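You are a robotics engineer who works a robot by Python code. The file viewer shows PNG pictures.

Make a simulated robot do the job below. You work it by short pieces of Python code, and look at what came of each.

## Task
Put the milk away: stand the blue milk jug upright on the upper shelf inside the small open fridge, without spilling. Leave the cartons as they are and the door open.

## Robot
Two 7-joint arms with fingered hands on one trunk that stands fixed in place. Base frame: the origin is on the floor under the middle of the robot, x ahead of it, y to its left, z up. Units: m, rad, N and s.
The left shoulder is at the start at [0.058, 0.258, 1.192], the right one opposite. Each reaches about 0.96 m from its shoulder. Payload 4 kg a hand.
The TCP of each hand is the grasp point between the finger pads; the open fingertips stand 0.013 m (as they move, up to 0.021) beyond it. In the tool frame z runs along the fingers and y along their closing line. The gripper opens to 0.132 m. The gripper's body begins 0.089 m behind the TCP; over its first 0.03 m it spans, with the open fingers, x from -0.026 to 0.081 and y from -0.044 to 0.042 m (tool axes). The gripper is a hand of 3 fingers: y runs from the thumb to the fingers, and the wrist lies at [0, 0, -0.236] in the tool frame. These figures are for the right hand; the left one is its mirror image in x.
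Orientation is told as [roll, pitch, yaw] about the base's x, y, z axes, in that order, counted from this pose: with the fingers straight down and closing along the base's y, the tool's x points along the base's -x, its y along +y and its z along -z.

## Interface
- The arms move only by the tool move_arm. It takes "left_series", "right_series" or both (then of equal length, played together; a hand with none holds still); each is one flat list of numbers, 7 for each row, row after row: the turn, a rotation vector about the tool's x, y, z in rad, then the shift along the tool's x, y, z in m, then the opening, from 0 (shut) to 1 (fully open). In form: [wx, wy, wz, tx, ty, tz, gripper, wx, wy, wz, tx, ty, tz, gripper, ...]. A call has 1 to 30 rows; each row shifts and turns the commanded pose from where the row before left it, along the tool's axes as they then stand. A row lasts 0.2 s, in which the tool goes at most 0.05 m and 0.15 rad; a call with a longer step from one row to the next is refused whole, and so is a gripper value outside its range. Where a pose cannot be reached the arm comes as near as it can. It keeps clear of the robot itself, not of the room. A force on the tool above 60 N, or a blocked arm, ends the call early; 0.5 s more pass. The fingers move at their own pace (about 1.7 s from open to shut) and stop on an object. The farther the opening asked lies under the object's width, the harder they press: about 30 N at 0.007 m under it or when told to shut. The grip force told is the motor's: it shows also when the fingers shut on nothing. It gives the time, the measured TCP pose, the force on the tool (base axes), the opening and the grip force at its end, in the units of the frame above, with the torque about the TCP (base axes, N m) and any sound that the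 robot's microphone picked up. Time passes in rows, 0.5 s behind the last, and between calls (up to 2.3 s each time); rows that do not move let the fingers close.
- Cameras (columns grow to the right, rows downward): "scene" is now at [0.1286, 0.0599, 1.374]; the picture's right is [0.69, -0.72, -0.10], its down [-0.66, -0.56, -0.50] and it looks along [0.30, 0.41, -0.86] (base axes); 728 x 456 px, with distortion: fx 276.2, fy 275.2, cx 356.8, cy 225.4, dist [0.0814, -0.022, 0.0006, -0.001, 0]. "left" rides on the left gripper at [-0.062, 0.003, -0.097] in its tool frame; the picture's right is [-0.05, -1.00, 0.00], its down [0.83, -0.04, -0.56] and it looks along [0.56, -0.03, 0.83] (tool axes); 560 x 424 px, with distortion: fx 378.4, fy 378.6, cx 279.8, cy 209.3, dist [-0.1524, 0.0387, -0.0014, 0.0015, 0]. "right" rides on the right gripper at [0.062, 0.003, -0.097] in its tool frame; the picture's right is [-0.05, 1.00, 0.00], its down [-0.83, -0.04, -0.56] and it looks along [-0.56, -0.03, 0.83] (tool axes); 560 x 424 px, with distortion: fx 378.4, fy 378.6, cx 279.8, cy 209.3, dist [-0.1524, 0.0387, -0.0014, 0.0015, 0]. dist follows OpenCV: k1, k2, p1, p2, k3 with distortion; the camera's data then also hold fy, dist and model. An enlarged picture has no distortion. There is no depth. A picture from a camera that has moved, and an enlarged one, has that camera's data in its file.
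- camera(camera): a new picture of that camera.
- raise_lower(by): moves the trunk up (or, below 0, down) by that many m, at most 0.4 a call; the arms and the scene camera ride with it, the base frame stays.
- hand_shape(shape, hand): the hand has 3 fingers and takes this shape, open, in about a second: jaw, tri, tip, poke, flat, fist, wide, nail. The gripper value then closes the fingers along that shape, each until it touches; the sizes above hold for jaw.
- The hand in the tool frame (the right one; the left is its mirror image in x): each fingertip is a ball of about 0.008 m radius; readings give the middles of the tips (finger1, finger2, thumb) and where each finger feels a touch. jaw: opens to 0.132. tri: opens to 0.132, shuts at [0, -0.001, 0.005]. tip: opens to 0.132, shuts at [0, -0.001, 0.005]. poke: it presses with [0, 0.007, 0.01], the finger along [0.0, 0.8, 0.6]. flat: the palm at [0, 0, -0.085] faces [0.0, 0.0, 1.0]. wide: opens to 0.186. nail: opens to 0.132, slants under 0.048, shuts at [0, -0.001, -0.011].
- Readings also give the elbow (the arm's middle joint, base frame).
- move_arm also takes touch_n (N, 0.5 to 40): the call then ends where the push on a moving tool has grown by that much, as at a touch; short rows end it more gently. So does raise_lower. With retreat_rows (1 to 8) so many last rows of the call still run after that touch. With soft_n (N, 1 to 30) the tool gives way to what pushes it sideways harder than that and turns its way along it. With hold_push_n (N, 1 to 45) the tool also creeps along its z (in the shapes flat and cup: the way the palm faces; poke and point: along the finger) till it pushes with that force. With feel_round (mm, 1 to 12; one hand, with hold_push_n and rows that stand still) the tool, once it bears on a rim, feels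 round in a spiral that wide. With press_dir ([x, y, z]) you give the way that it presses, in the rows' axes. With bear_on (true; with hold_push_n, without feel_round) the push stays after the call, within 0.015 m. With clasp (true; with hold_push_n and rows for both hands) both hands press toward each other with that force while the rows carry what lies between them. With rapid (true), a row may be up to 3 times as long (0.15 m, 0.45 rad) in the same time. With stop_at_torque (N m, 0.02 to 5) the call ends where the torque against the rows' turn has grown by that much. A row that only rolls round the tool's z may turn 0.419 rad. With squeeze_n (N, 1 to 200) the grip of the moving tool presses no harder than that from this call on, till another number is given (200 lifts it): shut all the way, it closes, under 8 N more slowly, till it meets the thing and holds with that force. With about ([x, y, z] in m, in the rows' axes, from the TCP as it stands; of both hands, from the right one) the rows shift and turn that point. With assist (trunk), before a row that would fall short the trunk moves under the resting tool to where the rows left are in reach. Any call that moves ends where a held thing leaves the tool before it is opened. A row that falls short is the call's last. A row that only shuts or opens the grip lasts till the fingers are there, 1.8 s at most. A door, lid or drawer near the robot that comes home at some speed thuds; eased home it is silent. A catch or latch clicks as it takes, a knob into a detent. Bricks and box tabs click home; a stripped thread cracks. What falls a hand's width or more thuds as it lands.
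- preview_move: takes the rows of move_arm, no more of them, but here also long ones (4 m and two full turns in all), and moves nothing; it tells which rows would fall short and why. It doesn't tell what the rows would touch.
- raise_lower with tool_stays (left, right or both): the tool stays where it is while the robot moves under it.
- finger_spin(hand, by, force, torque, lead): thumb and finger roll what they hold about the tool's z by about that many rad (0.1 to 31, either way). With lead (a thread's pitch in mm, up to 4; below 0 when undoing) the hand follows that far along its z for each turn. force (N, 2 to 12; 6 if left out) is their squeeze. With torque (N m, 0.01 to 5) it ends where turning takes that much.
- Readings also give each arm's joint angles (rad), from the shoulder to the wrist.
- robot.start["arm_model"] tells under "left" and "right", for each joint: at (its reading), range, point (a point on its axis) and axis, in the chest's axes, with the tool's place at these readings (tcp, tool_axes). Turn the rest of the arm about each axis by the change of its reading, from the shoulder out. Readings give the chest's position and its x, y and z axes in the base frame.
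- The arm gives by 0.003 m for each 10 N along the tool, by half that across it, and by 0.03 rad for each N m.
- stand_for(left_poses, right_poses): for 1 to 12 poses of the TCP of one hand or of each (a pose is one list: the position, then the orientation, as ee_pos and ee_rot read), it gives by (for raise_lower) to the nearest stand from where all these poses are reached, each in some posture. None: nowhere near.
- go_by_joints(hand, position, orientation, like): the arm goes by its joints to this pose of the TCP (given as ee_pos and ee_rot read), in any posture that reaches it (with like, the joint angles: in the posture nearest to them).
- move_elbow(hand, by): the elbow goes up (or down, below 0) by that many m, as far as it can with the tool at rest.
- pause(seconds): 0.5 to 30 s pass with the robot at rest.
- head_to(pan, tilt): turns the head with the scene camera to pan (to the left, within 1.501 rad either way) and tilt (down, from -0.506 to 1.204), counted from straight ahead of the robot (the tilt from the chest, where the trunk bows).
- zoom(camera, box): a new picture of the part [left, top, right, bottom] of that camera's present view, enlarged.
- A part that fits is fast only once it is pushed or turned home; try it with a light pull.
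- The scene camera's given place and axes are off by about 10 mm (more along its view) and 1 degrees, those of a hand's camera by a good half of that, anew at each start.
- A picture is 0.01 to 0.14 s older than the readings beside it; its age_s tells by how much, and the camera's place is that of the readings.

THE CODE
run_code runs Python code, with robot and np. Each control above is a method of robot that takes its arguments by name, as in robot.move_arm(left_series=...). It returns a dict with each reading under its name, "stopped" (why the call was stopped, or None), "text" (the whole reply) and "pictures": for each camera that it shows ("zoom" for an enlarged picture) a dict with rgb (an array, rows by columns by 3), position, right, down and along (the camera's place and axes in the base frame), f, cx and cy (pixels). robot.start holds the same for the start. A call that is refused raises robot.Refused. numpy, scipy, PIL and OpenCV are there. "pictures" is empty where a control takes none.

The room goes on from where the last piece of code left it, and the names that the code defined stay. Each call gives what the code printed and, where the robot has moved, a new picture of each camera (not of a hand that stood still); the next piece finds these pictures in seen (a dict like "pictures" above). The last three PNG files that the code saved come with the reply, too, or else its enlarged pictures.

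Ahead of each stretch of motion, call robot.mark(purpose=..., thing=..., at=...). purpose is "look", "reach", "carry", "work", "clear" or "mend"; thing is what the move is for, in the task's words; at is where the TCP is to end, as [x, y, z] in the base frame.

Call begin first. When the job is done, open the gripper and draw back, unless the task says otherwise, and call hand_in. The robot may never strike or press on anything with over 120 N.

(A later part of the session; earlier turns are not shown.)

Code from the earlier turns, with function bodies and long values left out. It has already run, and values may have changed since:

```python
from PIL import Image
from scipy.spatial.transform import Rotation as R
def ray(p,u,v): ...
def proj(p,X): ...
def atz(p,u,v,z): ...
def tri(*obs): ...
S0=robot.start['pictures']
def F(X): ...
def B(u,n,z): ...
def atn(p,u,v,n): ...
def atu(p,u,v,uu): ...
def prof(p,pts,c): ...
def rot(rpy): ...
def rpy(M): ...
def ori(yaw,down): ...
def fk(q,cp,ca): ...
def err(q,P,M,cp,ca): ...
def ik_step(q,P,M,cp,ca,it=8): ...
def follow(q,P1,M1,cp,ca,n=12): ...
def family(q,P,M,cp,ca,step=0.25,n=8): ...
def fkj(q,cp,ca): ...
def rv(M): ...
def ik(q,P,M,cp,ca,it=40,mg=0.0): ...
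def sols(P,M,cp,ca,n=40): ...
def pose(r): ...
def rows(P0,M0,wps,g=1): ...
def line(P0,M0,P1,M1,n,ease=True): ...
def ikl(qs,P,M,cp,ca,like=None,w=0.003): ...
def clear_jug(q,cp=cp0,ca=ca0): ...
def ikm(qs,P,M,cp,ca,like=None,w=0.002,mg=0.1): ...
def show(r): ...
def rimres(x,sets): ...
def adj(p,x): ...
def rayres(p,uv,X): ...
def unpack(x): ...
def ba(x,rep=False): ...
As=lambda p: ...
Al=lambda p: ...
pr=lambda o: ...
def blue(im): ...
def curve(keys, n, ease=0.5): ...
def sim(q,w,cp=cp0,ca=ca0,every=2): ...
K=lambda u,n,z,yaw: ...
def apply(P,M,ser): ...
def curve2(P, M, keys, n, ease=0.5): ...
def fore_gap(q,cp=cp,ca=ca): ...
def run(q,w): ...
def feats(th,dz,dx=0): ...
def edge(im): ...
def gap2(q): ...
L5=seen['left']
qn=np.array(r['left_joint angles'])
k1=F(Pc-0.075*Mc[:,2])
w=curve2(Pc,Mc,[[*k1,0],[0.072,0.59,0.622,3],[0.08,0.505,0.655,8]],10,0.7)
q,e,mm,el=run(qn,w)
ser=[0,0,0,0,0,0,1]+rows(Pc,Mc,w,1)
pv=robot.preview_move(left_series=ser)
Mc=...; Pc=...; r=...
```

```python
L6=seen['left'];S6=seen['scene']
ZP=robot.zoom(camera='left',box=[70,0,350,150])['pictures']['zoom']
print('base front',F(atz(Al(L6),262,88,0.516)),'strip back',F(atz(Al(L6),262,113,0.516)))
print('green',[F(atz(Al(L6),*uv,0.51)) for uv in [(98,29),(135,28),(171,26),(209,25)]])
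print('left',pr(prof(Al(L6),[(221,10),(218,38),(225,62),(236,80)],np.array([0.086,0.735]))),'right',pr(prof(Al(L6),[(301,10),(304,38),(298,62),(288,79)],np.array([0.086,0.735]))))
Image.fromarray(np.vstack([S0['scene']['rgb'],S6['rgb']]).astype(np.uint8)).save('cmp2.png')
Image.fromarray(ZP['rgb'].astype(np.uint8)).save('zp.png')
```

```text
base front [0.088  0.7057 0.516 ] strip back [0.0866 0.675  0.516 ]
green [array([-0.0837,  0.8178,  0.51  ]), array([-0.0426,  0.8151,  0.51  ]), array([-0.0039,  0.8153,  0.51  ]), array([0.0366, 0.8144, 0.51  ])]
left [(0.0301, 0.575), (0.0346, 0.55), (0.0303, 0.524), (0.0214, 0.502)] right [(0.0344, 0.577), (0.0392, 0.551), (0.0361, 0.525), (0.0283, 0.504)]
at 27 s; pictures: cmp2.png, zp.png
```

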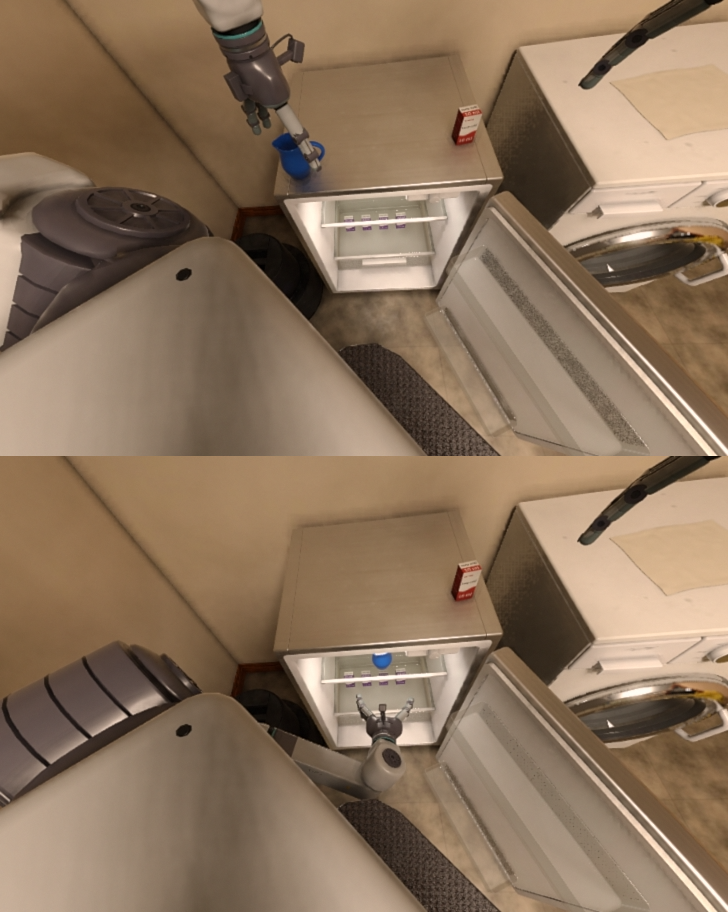

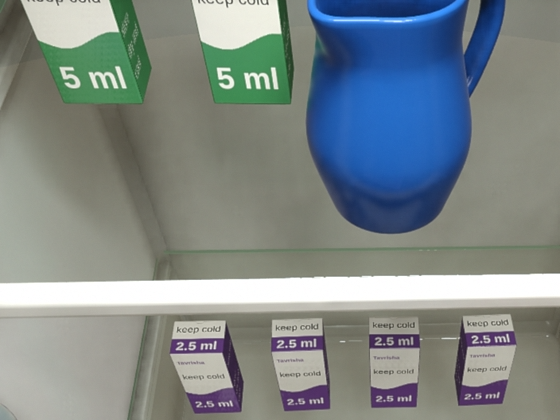

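Request:
hand_in()

```text
Handed in.
```

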